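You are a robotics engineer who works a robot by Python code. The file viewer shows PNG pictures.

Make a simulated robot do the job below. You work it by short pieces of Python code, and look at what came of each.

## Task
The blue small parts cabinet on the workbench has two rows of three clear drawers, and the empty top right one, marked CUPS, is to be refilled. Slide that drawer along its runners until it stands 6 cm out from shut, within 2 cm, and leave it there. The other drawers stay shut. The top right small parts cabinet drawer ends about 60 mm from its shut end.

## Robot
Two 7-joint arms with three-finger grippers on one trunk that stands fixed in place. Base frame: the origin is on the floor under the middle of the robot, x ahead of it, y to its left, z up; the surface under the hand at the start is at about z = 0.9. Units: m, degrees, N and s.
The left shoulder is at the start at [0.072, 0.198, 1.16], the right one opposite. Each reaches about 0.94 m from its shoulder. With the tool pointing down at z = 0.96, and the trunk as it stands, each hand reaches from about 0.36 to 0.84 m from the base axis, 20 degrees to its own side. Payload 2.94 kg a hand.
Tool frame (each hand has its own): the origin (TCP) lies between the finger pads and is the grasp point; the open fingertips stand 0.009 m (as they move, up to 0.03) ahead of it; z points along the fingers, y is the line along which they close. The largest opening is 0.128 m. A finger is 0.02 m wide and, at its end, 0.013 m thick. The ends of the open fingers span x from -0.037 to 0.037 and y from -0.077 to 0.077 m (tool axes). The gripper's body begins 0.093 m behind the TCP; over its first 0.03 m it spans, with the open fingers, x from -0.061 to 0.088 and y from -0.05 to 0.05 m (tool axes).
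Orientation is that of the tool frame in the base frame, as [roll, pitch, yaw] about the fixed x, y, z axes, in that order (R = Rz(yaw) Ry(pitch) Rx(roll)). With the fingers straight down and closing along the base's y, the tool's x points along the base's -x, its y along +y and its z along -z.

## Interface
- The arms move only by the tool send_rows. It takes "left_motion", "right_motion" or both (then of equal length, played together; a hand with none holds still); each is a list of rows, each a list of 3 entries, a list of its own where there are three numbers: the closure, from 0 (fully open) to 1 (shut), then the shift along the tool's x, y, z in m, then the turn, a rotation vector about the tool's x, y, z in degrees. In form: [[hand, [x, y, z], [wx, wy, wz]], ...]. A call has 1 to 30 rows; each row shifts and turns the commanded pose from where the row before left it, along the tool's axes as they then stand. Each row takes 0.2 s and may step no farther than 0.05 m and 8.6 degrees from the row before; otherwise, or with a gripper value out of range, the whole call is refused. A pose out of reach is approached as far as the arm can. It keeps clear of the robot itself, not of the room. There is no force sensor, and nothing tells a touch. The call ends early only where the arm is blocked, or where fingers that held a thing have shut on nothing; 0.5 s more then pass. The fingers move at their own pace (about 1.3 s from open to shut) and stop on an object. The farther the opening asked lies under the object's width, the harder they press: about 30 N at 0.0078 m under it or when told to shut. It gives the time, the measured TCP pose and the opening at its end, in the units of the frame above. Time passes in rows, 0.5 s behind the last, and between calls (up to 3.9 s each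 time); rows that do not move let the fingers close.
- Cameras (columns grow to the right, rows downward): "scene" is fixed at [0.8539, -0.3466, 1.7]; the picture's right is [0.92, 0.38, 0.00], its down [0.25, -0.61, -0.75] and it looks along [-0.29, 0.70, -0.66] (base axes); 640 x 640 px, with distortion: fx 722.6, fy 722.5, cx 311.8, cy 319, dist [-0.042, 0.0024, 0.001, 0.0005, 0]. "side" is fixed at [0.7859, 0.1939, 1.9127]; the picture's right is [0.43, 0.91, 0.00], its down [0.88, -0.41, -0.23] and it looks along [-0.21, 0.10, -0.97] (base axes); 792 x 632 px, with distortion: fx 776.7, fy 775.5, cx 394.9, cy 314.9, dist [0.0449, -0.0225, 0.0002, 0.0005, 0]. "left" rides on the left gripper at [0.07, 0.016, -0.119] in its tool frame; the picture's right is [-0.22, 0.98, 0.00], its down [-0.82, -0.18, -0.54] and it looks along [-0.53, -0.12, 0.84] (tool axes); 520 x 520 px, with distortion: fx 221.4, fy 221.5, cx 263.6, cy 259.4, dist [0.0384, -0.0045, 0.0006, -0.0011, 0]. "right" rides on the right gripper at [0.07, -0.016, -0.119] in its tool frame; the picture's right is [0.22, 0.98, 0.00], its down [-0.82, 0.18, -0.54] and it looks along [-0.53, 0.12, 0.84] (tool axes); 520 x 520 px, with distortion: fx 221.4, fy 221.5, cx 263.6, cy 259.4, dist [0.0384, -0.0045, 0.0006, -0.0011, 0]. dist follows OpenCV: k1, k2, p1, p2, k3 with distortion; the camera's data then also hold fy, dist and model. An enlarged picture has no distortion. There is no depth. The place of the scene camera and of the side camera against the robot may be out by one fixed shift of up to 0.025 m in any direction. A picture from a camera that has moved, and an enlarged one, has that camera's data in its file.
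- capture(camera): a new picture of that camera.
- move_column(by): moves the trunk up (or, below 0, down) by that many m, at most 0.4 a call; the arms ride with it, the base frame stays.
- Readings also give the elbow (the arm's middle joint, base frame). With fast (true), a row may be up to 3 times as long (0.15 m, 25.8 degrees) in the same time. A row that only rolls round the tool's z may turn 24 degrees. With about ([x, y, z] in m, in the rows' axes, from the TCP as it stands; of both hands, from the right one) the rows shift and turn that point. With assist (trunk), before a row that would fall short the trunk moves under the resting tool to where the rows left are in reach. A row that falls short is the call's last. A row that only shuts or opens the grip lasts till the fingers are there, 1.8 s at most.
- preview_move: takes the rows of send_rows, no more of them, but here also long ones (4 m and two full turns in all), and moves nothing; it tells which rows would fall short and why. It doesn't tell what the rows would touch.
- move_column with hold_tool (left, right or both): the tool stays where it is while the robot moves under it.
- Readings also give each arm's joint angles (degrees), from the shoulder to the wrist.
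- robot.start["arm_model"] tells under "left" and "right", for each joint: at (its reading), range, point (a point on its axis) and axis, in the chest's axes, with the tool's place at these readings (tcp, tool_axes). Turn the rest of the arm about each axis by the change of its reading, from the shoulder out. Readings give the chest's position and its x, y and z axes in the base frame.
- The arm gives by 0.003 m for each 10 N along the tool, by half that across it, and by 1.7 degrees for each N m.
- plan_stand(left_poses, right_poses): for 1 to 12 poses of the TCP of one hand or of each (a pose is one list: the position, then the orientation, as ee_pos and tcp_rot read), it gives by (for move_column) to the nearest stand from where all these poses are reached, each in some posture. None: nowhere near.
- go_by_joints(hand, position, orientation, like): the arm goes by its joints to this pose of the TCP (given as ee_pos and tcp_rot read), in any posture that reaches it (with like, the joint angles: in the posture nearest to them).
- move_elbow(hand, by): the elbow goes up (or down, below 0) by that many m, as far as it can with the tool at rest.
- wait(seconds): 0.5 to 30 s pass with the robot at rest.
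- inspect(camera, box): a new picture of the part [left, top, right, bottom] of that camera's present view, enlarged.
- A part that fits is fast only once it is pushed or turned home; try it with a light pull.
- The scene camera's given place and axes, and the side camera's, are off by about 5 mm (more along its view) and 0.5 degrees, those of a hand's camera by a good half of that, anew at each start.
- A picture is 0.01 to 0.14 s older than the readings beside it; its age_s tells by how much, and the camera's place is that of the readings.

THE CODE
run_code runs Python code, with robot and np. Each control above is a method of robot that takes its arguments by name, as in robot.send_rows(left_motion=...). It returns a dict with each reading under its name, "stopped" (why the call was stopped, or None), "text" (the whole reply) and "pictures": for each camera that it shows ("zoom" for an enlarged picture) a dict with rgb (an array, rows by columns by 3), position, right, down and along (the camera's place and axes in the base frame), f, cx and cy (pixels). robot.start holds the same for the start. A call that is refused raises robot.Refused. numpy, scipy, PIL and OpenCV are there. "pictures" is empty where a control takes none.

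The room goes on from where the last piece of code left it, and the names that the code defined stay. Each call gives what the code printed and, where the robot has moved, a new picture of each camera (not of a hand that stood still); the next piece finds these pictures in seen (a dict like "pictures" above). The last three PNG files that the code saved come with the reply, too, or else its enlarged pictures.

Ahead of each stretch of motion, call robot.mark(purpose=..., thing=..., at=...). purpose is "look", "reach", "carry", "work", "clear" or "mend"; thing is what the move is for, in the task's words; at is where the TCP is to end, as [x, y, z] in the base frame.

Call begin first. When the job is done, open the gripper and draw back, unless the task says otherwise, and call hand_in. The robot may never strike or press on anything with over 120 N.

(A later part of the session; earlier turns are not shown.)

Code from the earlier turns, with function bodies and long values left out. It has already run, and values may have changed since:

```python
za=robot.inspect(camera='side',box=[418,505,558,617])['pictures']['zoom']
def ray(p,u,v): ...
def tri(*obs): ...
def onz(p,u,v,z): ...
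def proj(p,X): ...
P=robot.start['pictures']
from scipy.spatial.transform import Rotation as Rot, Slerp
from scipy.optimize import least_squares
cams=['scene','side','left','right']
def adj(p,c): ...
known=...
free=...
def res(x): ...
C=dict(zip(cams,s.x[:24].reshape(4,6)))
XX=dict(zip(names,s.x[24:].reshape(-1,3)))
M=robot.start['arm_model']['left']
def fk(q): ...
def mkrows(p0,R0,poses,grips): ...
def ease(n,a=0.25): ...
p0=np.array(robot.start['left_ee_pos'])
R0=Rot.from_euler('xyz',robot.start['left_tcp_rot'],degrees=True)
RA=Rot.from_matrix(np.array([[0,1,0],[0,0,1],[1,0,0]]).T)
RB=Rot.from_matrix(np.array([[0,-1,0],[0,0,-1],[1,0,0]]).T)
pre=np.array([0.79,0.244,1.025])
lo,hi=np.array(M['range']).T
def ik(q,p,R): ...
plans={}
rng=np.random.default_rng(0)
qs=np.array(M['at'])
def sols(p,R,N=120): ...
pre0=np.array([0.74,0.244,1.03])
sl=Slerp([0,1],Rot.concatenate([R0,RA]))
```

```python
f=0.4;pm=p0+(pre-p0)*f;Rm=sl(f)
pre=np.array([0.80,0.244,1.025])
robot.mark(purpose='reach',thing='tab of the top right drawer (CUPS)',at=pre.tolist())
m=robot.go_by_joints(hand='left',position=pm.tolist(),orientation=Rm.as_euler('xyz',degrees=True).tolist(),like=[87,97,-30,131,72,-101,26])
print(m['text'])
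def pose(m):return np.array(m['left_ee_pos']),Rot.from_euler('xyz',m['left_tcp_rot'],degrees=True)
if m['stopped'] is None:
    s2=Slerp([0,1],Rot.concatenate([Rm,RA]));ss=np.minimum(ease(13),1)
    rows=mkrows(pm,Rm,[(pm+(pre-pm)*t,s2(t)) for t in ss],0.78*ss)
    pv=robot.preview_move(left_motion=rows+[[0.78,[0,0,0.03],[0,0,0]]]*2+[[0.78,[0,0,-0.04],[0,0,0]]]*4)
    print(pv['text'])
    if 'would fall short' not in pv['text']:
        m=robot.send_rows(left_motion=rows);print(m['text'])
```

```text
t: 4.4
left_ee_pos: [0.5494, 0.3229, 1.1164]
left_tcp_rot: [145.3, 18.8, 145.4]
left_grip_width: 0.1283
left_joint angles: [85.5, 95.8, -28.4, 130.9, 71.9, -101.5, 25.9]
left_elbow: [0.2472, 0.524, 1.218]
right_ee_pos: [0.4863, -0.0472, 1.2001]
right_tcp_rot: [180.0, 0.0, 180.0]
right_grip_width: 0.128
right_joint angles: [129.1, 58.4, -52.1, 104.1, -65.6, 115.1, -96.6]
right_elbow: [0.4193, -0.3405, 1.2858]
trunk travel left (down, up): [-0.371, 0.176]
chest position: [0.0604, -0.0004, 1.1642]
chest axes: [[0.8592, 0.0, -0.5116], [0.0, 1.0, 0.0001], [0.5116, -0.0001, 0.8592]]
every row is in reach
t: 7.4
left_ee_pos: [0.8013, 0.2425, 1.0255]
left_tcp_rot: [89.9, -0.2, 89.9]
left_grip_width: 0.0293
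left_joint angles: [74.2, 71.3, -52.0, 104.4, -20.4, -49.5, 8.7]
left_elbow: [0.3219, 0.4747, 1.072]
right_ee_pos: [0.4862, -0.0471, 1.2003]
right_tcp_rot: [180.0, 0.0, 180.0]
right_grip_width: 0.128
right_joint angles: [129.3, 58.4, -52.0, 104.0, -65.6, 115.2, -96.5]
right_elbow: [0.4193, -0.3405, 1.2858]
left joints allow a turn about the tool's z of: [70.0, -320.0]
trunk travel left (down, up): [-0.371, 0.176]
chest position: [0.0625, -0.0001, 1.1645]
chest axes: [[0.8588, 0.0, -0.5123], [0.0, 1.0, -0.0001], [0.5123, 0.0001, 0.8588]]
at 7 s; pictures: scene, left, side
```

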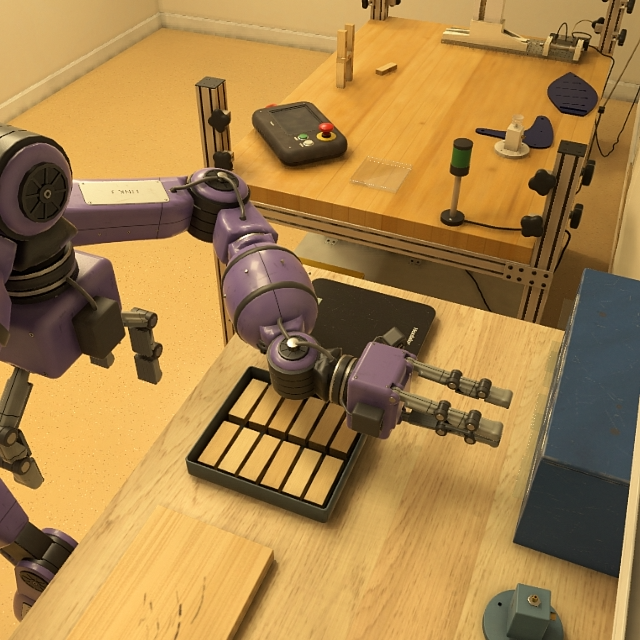

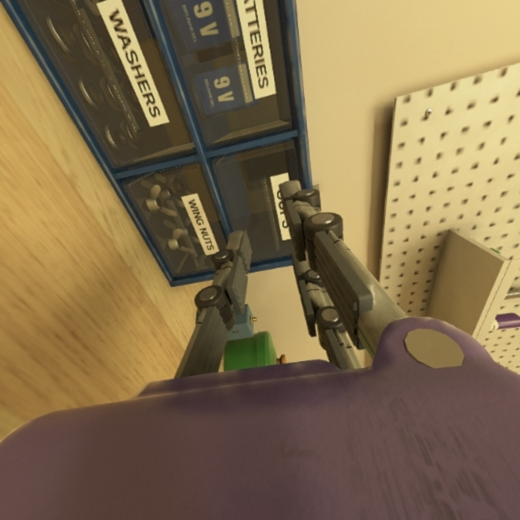

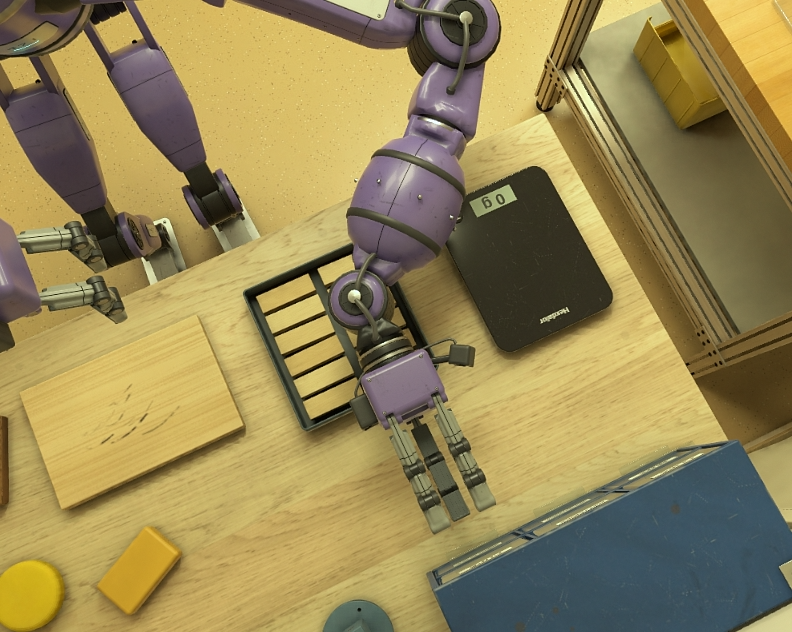

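```python
ha=robot.inspect(camera='left',box=[195,130,335,280])['pictures']['zoom']
hb=robot.inspect(camera='side',box=[400,475,550,595])['pictures']['zoom']
hc=robot.inspect(camera='scene',box=[440,370,570,500])['pictures']['zoom']
for n in('tabR','tabL','FRT','btabR','btabL'):print(n,proj(ha,XX[n]),proj(adj(hb,C['side']),XX[n]),proj(adj(hc,C['scene']),XX[n]))
print({a:b for a,b in ha.items() if a!='rgb'})
```

```text
tabR [279.88618794 406.31211291] [262.21099123 444.95874811] [418.52512645 413.83756456]
tabL [220.27919534 147.90688816] [557.7460992  299.26903334] [470.1154491  210.69671755]
FRT [420.08983519 442.52153607] [172.13711702 602.52783786] [495.28346619 428.55194422]
btabR [ -6.3444356  459.87991739] [237.475412   413.37167229] [355.31833586 619.84048258]
btabL [-113.90240261  227.47301077] [505.05730764 281.7316207 ] [406.85213399 417.92437633]
{'position': array([0.6812, 0.3128, 1.0419]), 'right': array([-0.0013, -0.2159,  0.9764]), 'down': array([-0.5419, -0.8205, -0.1821]), 'along': array([ 0.8404, -0.5294, -0.1159]), 'f': 775.4, 'cx': 254.8, 'cy': 447.8, 'age_s': 0.025}
at 7 s; pictures: 018_zoom.png, 019_zoom.png, 020_zoom.png
```

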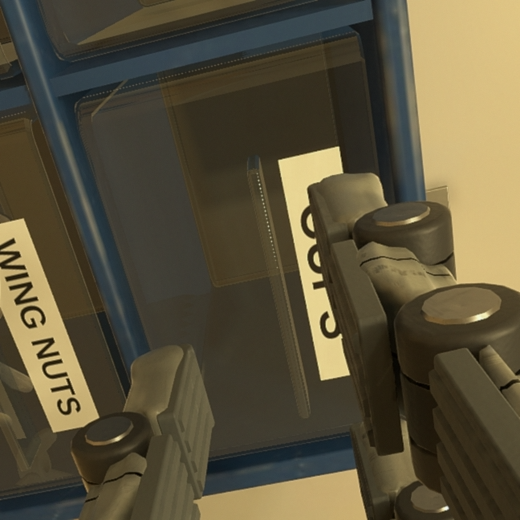

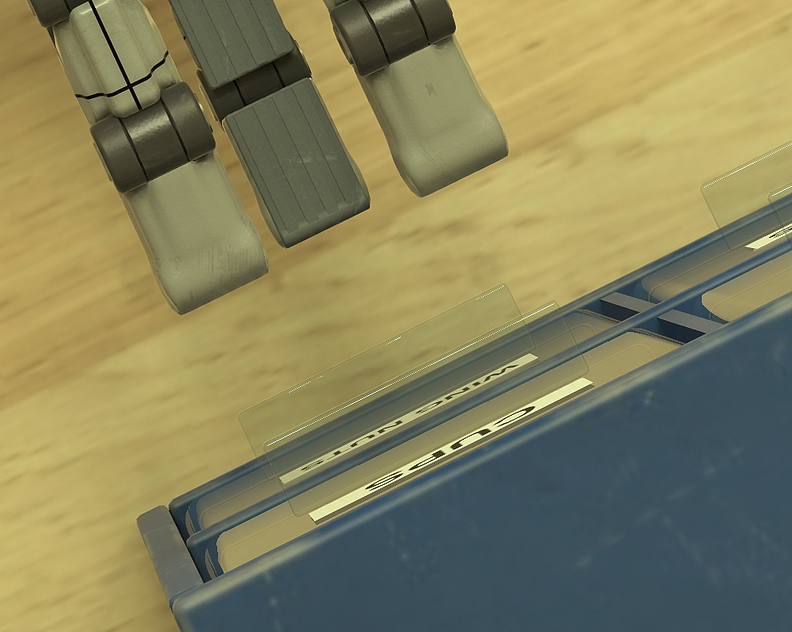

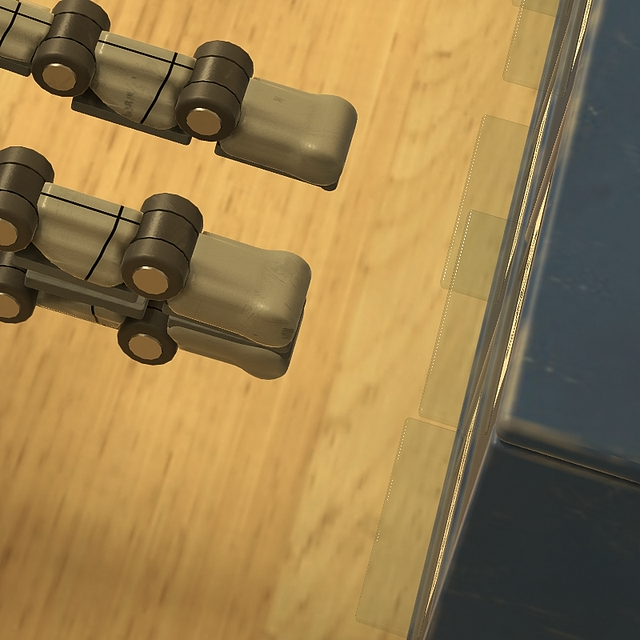

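```python
pc,Rc=pose(m)
def adj2(p,c,cam):
    if cam in('left','right'):
        B=np.array([p['right'],p['down'],p['along']]).T
        return adj(p,np.r_[B@c[:3],B@c[3:]])
    return adj(p,c)
h=0.0293/2
tips=[((0.037,h),[('left',ha,308,185)]),((0.010,-h),[('left',ha,192,346),('side',hb,370,207)]),((-0.010,-h),[('left',ha,214,424),('side',hb,287,248)]),
((-0.017,h),[('left',ha,352,423)]),((0.017,h),[('scene',hc,335,191)]),((-0.037,h),[('scene',hc,290,349)]),
((-0.037,h+.008),[('side',hb,180,315)]),((-0.017,h+.008),[('side',hb,268,271)]),((0.017,h+.008),[('side',hb,420,197)]),((0.037,h+.008),[('side',hb,508,153)])]
fr={k:list(v) for k,v in free.items()}
fr['tabR']+=[('left',ha,311,415)];fr['tabL']+=[('left',ha,258,170)]
fr['rootL']=[('side',za,531,231),('left',ha,259,156)]
fr['labL']=[('side',hb,588,378),('left',ha,278,160)]
fr['labR']=[('side',hb,309,515),('left',ha,320,380)]
fr['FRB']+=[('left',seen['left'],171,287)]
nm=list(fr)
X0=np.array([tri(*[(adj(o[1],C[o[0]]),)+o[2:] for o in fr[n]])[0] for n in nm])
def res2(x):
    Cc=dict(zip(cams,x[:24].reshape(4,6)));tz=x[24];X=x[25:].reshape(-1,3);e=[]
    for c in cams:
        e+=list(Cc[c][:3]/(0.015 if c in('scene','side') else 0.003))+list(Cc[c][3:]/np.radians(0.5 if c in('scene','side') else 0.3))
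    kn=[(pc+Rc.apply([a,b,tz]),o) for (a,b),o in tips]
    for Xk,obs in known+kn+list(zip(X,[fr[n] for n in nm])):
        for c,p,u,v in obs:
            e+=list((proj(adj2(p,Cc[c],c),Xk)-[u,v])*P[c]['f']/p['f']/(1.5 if 'dist' in p else 0.6))
    return np.array(e)
s=least_squares(res2,np.r_[np.concatenate([C['scene'],C['side'],np.zeros(12)]),0.028,X0.ravel()],loss='soft_l1',x_scale=0.01)
C2=dict(zip(cams,s.x[:24].reshape(4,6)));X2=dict(zip(nm,s.x[25:].reshape(-1,3)))
for c in cams:print(c,C2[c][:3].round(4),np.degrees(C2[c][3:]).round(2))
print('tip ahead',s.x[24])
for n in nm:print(n,X2[n].round(4))
print(np.abs(s.fun).max(),np.std(s.fun))
for (a,b),o in tips:
    for c,p,u,v in o:print(c,(proj(adj2(p,C2[c],c),pc+Rc.apply([a,b,s.x[24]]))-[u,v]).round(1))
for n in('tabR','tabL','rootL'):
    print(n,[(proj(adj2(p,C2[c],c),X2[n])-[u,v]).round(1) for c,p,u,v in fr[n]])
```

```text
scene [-0.0145 -0.0067 -0.0193] [-0.18  0.09  0.44]
side [-0.0121 -0.0097 -0.0101] [-0.07 -0.43 -0.06]
left [-0.0046 -0.0038 -0.0029] [-0.14  0.07 -0.04]
right [-0.0011  0.001  -0.0015] [-0.07 -0.16  0.09]
tip ahead 0.028519487996009327
FRB [0.8765 0.1805 0.9003]
FRT [0.8761 0.1804 1.0657]
FLT [0.8773 0.5373 1.0673]
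tabR [0.8612 0.21   1.0303]
tabL [0.8612 0.2768 1.0302]
btabR [0.8611 0.2104 0.947 ]
btabL [0.8612 0.277  0.948 ]
FLB [0.8757 0.5335 0.9005]
t1 [0.4611 0.3045 0.9246]
t2 [0.458  0.1173 0.925 ]
t3 [0.6574 0.1166 0.925 ]
t4 [0.6574 0.303  0.9303]
b [0.4597 0.0516 0.9149]
b2 [0.6174 0.0501 0.917 ]
tc [0.3907 0.5965 0.8964]
rootL [0.8769 0.2764 1.0306]
labL [0.877  0.2747 1.0349]
labR [0.8769 0.2126 1.0346]
2.934570027354463 0.6715923780228624
left [-0.2 -0.4]
left [ 1.2 -2.9]
side [ 2.  -0.4]
left [ 1.8 -1.3]
side [-0.5  0.4]
left [-2.1  2.2]
scene [0.4 1.1]
scene [-2.1  5.9]
side [-1.3 -0.8]
side [ 0.6 -0.8]
side [ 0.4 -1. ]
side [ 1.1 -0.4]
tabR [array([1.1, 1.4]), array([ 0.6, -4. ]), array([-0.9,  4. ])]
tabL [array([-2.7, -0.2]), array([ 1.7, -2.2]), array([-0.7,  0.1])]
rootL [array([-0.8,  0.2]), array([-0. , -0.4])]
at 7 s; pictures: none, as the robot has not moved
```

```python
d=np.array([0.043,0.0008,0.003])
robot.mark(purpose='reach',thing='tab of the top right drawer (CUPS)',at=(pc+d).tolist())
rows=mkrows(np.zeros(3),RA,[(d*t,RA) for t in(0.2,0.55,0.85,1.0)],[0.78,0.80,0.82,0.84])
m=robot.send_rows(left_motion=rows);print(m['text'])
ia=robot.inspect(camera='left',box=[205,140,345,290])['pictures']['zoom']
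ib=robot.inspect(camera='side',box=[400,485,550,605])['pictures']['zoom']
ic=robot.inspect(camera='scene',box=[460,370,590,500])['pictures']['zoom']
```

```text
t: 8.5
left_ee_pos: [0.8426, 0.2435, 1.0279]
left_tcp_rot: [89.8, -0.2, 90.0]
left_grip_width: 0.0199
left_joint angles: [78.5, 67.5, -53.4, 95.2, -20.1, -44.6, 8.3]
left_elbow: [0.3447, 0.455, 1.0702]
right_ee_pos: [0.4864, -0.0472, 1.2002]
right_tcp_rot: [180.0, 0.0, 180.0]
right_grip_width: 0.128
right_joint angles: [129.3, 58.4, -52.0, 104.0, -65.6, 115.2, -96.5]
right_elbow: [0.4193, -0.3405, 1.2858]
left joints allow a turn about the tool's z of: [50.0, -330.0]
trunk travel left (down, up): [-0.371, 0.176]
chest position: [0.0627, -0.0002, 1.1646]
chest axes: [[0.8587, 0.0001, -0.5124], [0.0, 1.0, 0.0], [0.5124, 0.0, 0.8587]]
at 9 s; pictures: scene, left, side, 022_zoom.png, 023_zoom.png, 024_zoom.png
```

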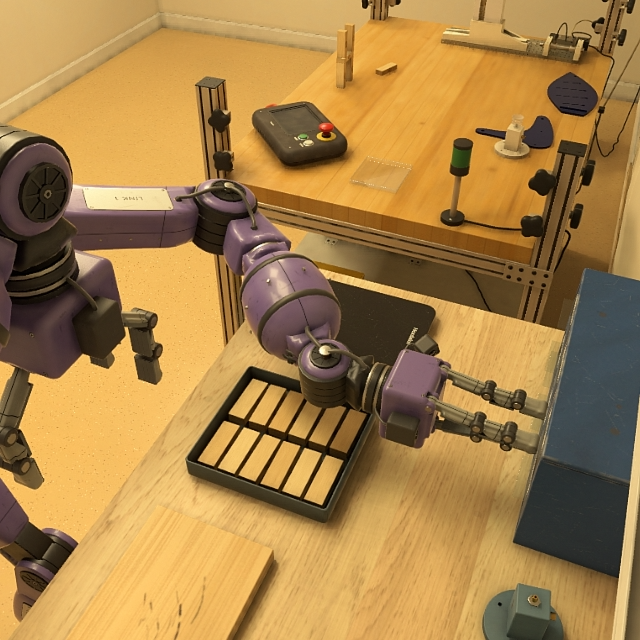

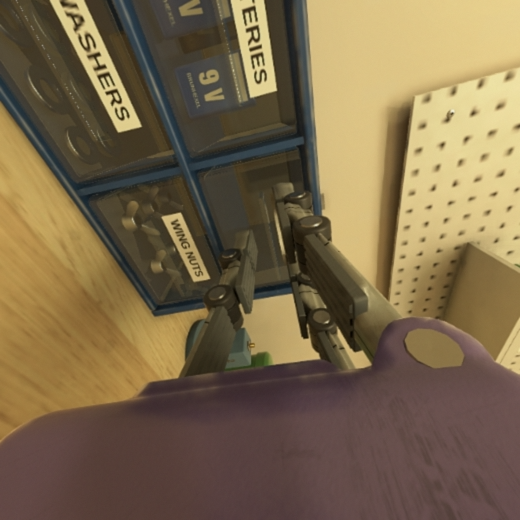

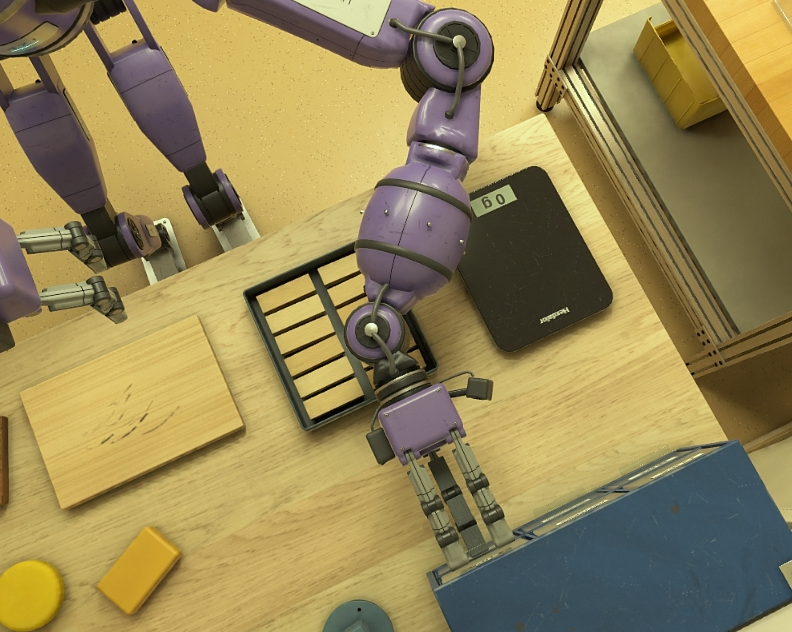

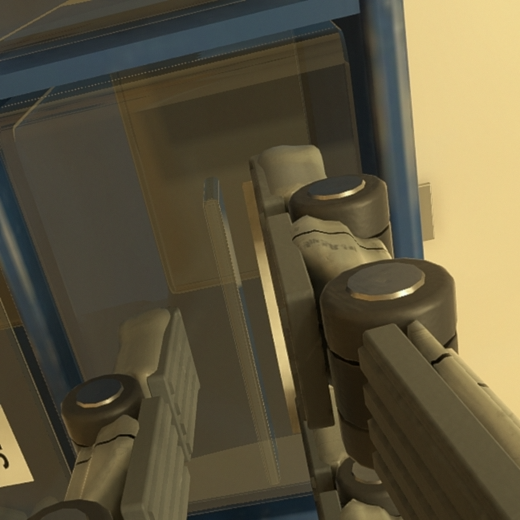

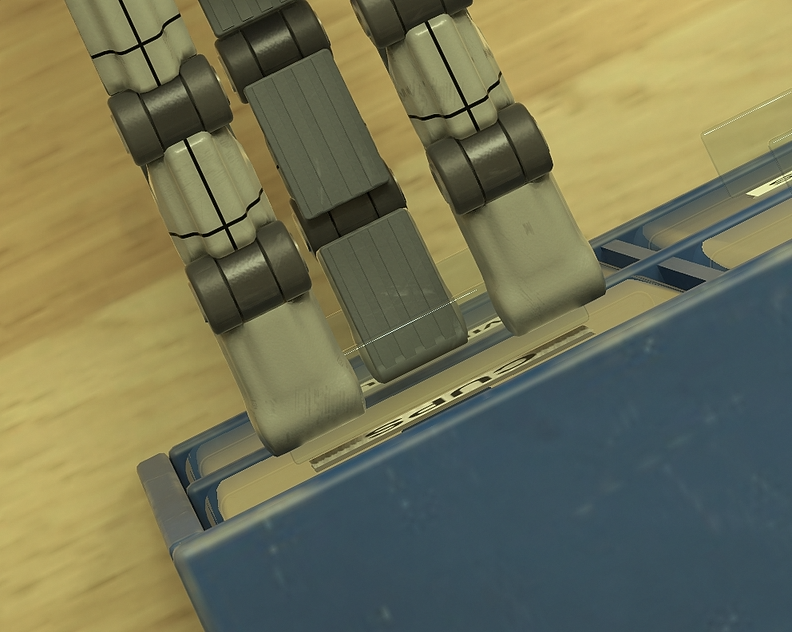

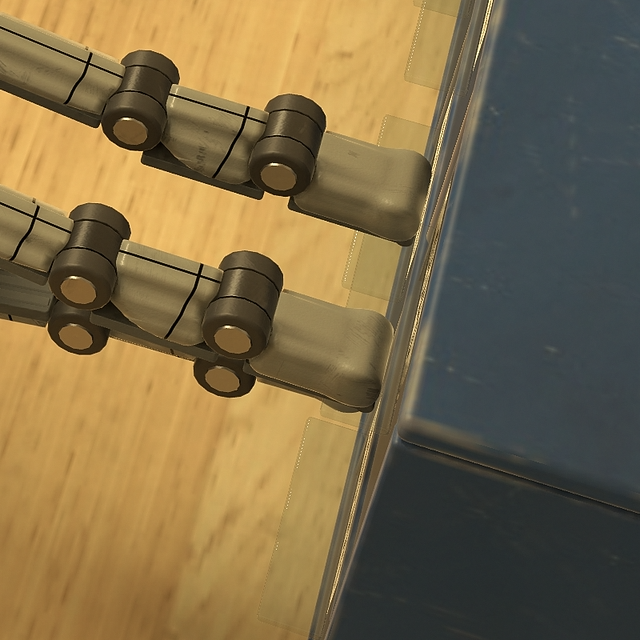

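```python
pg=pose(m)[0]+[0.0015,0,0]
robot.mark(purpose='reach',thing='tab of the top right drawer (CUPS)',at=pg.tolist())
m=robot.send_rows(left_motion=[[0.87,[0,0,0.0015],[0,0,0]],[1,[0,0,0],[0,0,0]]]);print(m['text'])
pg=pose(m)[0]
if m['stopped'] is None:
    robot.mark(purpose='work',thing='top right drawer (CUPS)',at=(pg-[0.06,0,0]).tolist())
    rows=mkrows(np.zeros(3),RA,[(np.array([-0.0605,0,0])*t,RA) for t in ease(11,0.3)],[1]*11)
    m=robot.send_rows(left_motion=rows);print(m['text'])
ja=robot.inspect(camera='left',box=[205,140,345,290])['pictures']['zoom']
jb=robot.inspect(camera='side',box=[380,460,560,604])['pictures']['zoom']
jc=robot.inspect(camera='scene',box=[430,350,590,510])['pictures']['zoom']
```

```text
t: 9.2
left_ee_pos: [0.844, 0.2444, 1.0293]
left_tcp_rot: [89.8, 0.0, 90.0]
left_grip_width: 0.0031
left_joint angles: [78.6, 67.5, -53.4, 95.0, -20.0, -44.4, 8.3]
left_elbow: [0.3451, 0.4543, 1.0701]
right_ee_pos: [0.4861, -0.0472, 1.2003]
right_tcp_rot: [180.0, 0.0, 180.0]
right_grip_width: 0.128
right_joint angles: [129.3, 58.4, -52.0, 104.0, -65.6, 115.2, -96.5]
right_elbow: [0.4193, -0.3405, 1.2858]
left joints allow a turn about the tool's z of: [50.0, -330.0]
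trunk travel left (down, up): [-0.371, 0.176]
chest position: [0.0623, -0.0002, 1.1646]
chest axes: [[0.8589, 0.0, -0.5121], [0.0, 1.0, 0.0], [0.5121, 0.0, 0.8589]]
t: 11.7
left_ee_pos: [0.7834, 0.2442, 1.0286]
left_tcp_rot: [89.8, 0.0, 90.0]
left_grip_width: 0.0031
left_joint angles: [73.5, 73.6, -52.6, 108.0, -20.5, -51.5, 9.9]
left_elbow: [0.315, 0.4826, 1.0824]
right_ee_pos: [0.4861, -0.0473, 1.2004]
right_tcp_rot: [180.0, 0.0, 180.0]
right_grip_width: 0.128
right_joint angles: [129.3, 58.4, -52.0, 104.0, -65.6, 115.2, -96.5]
right_elbow: [0.4193, -0.3405, 1.2858]
left joints allow a turn about the tool's z of: [80.0, -320.0]
trunk travel left (down, up): [-0.371, 0.176]
chest position: [0.0624, -0.0004, 1.1645]
chest axes: [[0.8588, 0.0, -0.5122], [0.0, 1.0, 0.0001], [0.5122, -0.0001, 0.8588]]
at 12 s; pictures: scene, left, side, 028_zoom.png, 029_zoom.png, 030_zoom.png
```

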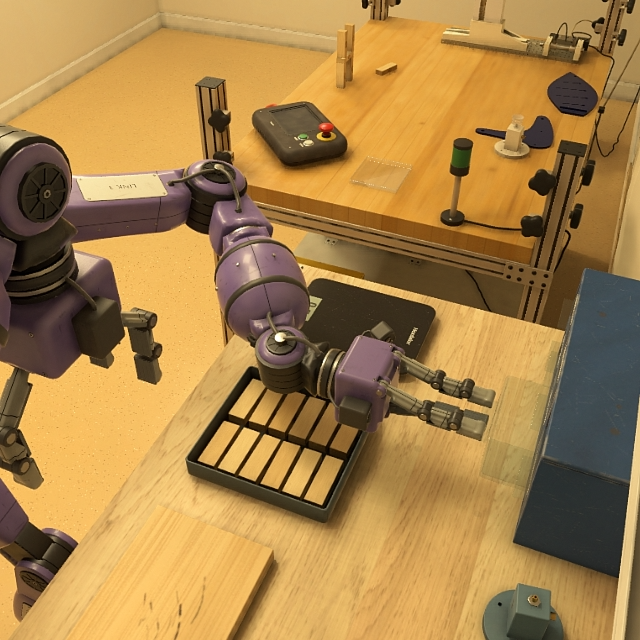

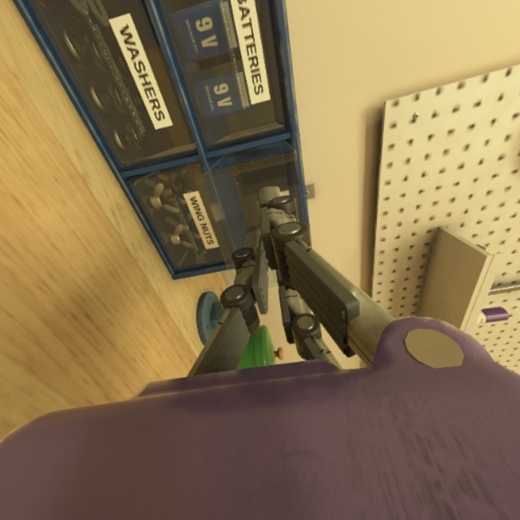

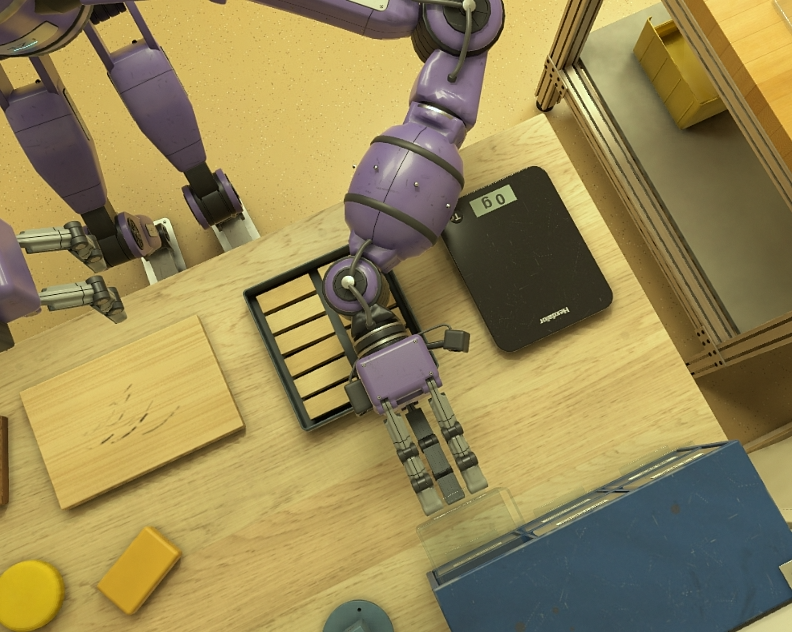

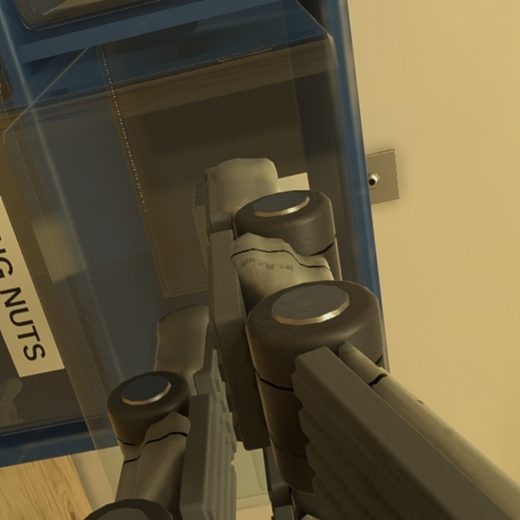

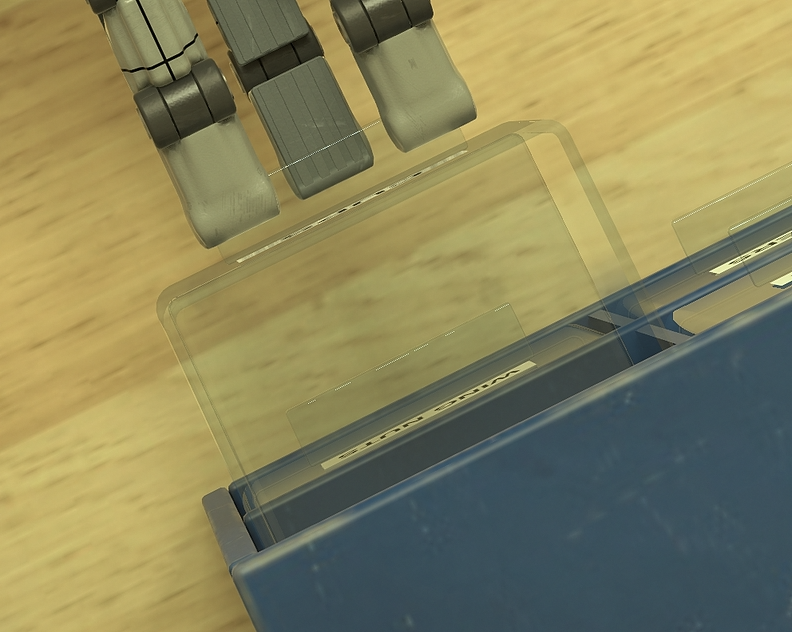

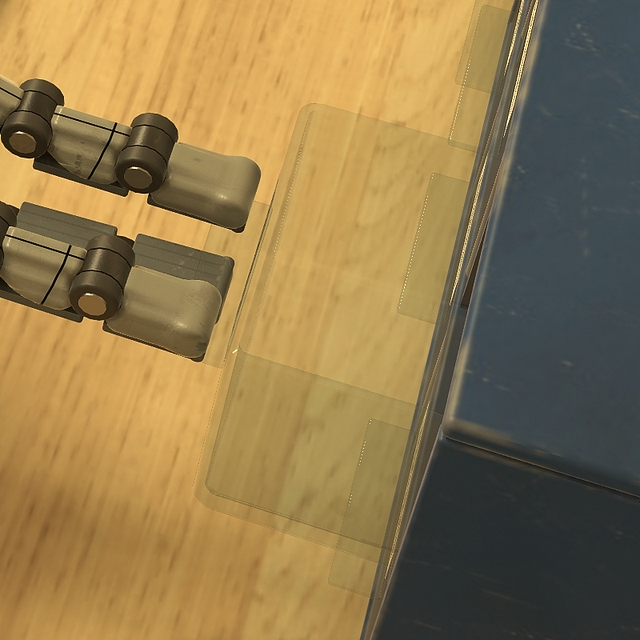

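```python
e=onz(adj(jb,C2['side']),325,148,1.0303);trav=X2['tabR'][0]-e[0];print('travel',trav)
if abs(trav-0.06)<0.006:
    pn=pose(m)[0]
    way=np.array([[0,0,0],[-0.006,0,0],[-0.018,0,0],[-0.034,0,0.004],[-0.052,0,0.016],[-0.068,0,0.034],[-0.081,0,0.052],[-0.088,0,0.065],[-0.09,0,0.07]])
    rows=mkrows(np.zeros(3),RA,[(w,RA) for w in way],[0.78,0.72,0.62,0.5,0.38,0.26,0.14,0.04,0])
    pv=robot.preview_move(left_motion=rows);print(pv['text'])
    if 'would fall short' not in pv['text']:
        robot.mark(purpose='clear',thing='top right drawer (CUPS)',at=(pn+way[-1]).tolist())
        m=robot.send_rows(left_motion=rows);print(m['text'])
kb=robot.inspect(camera='side',box=[380,460,560,604])['pictures']['zoom']
kc=robot.inspect(camera='side',box=[410,420,760,632])['pictures']['zoom']
ka=robot.inspect(camera='left',box=[30,0,290,260])['pictures']['zoom']
```

```text
travel 0.059767393997132046
every row is in reach
t: 14.3
left_ee_pos: [0.6945, 0.2435, 1.098]
left_tcp_rot: [90.0, 0.1, 89.9]
left_grip_width: 0.1279
left_joint angles: [71.8, 86.9, -48.5, 128.6, -11.1, -61.2, 8.3]
left_elbow: [0.2694, 0.5231, 1.1451]
right_ee_pos: [0.4862, -0.0472, 1.2002]
right_tcp_rot: [180.0, 0.0, 180.0]
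right_grip_width: 0.128
right_joint angles: [129.1, 58.4, -52.0, 104.1, -65.6, 115.1, -96.6]
right_elbow: [0.4193, -0.3405, 1.2858]
left joints allow a turn about the tool's z of: [110.0, -300.0]
trunk travel left (down, up): [-0.371, 0.176]
chest position: [0.0609, -0.0001, 1.1639]
chest axes: [[0.8593, 0.0, -0.5114], [0.0, 1.0, 0.0], [0.5114, 0.0, 0.8593]]
at 14 s; pictures: scene, left, side, 034_zoom.png, 035_zoom.png, 036_zoom.png
```

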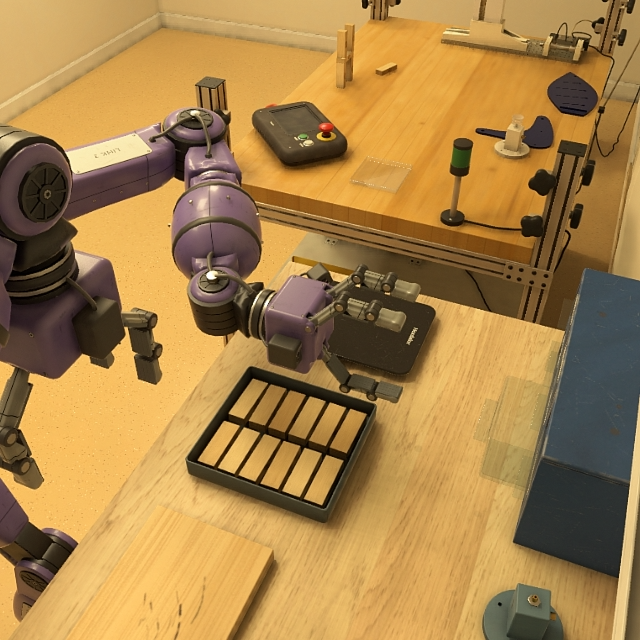

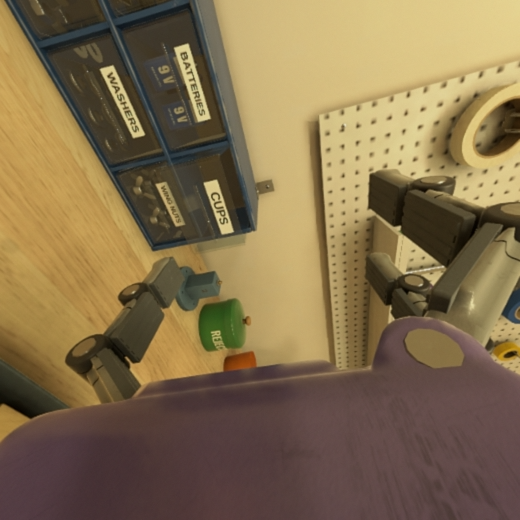

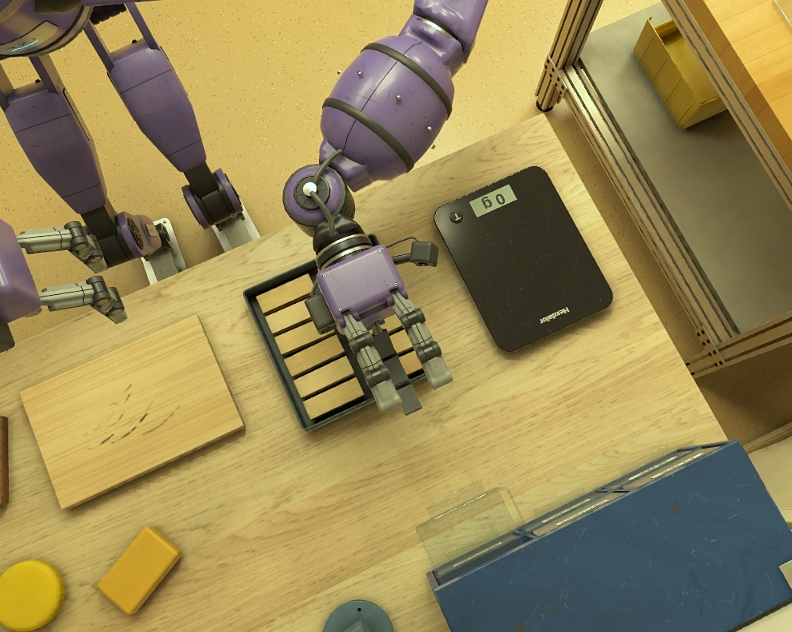

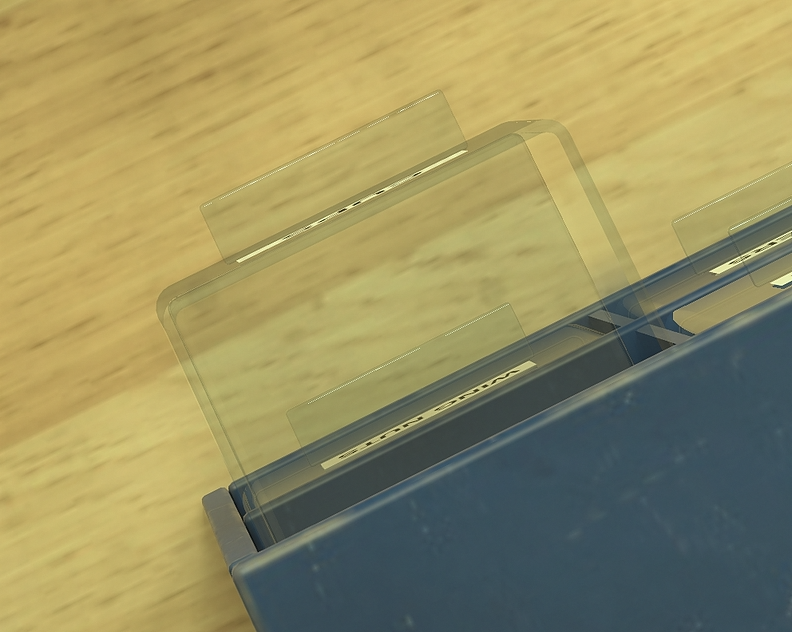

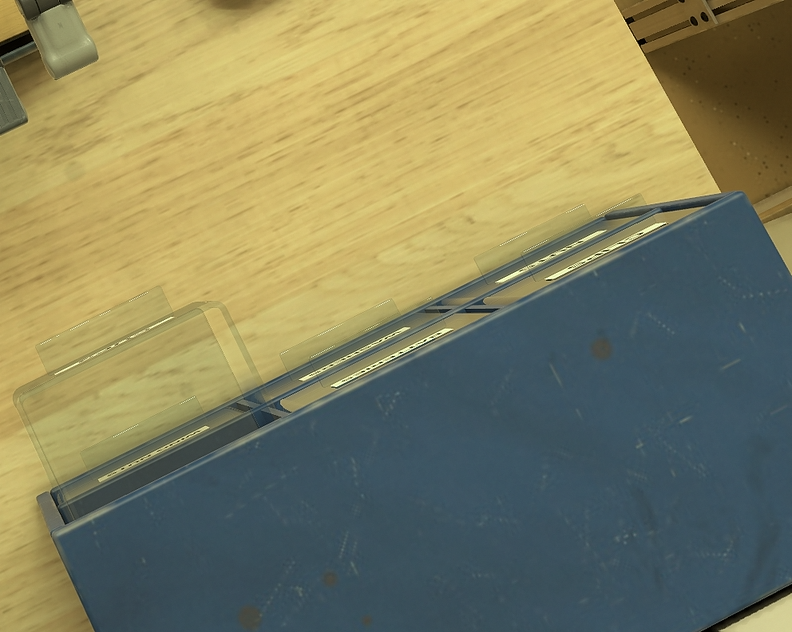

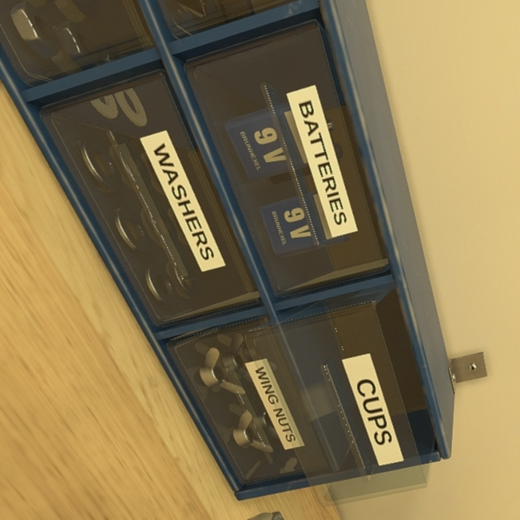

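Request:
hand_in()

```text
Handed in.
```

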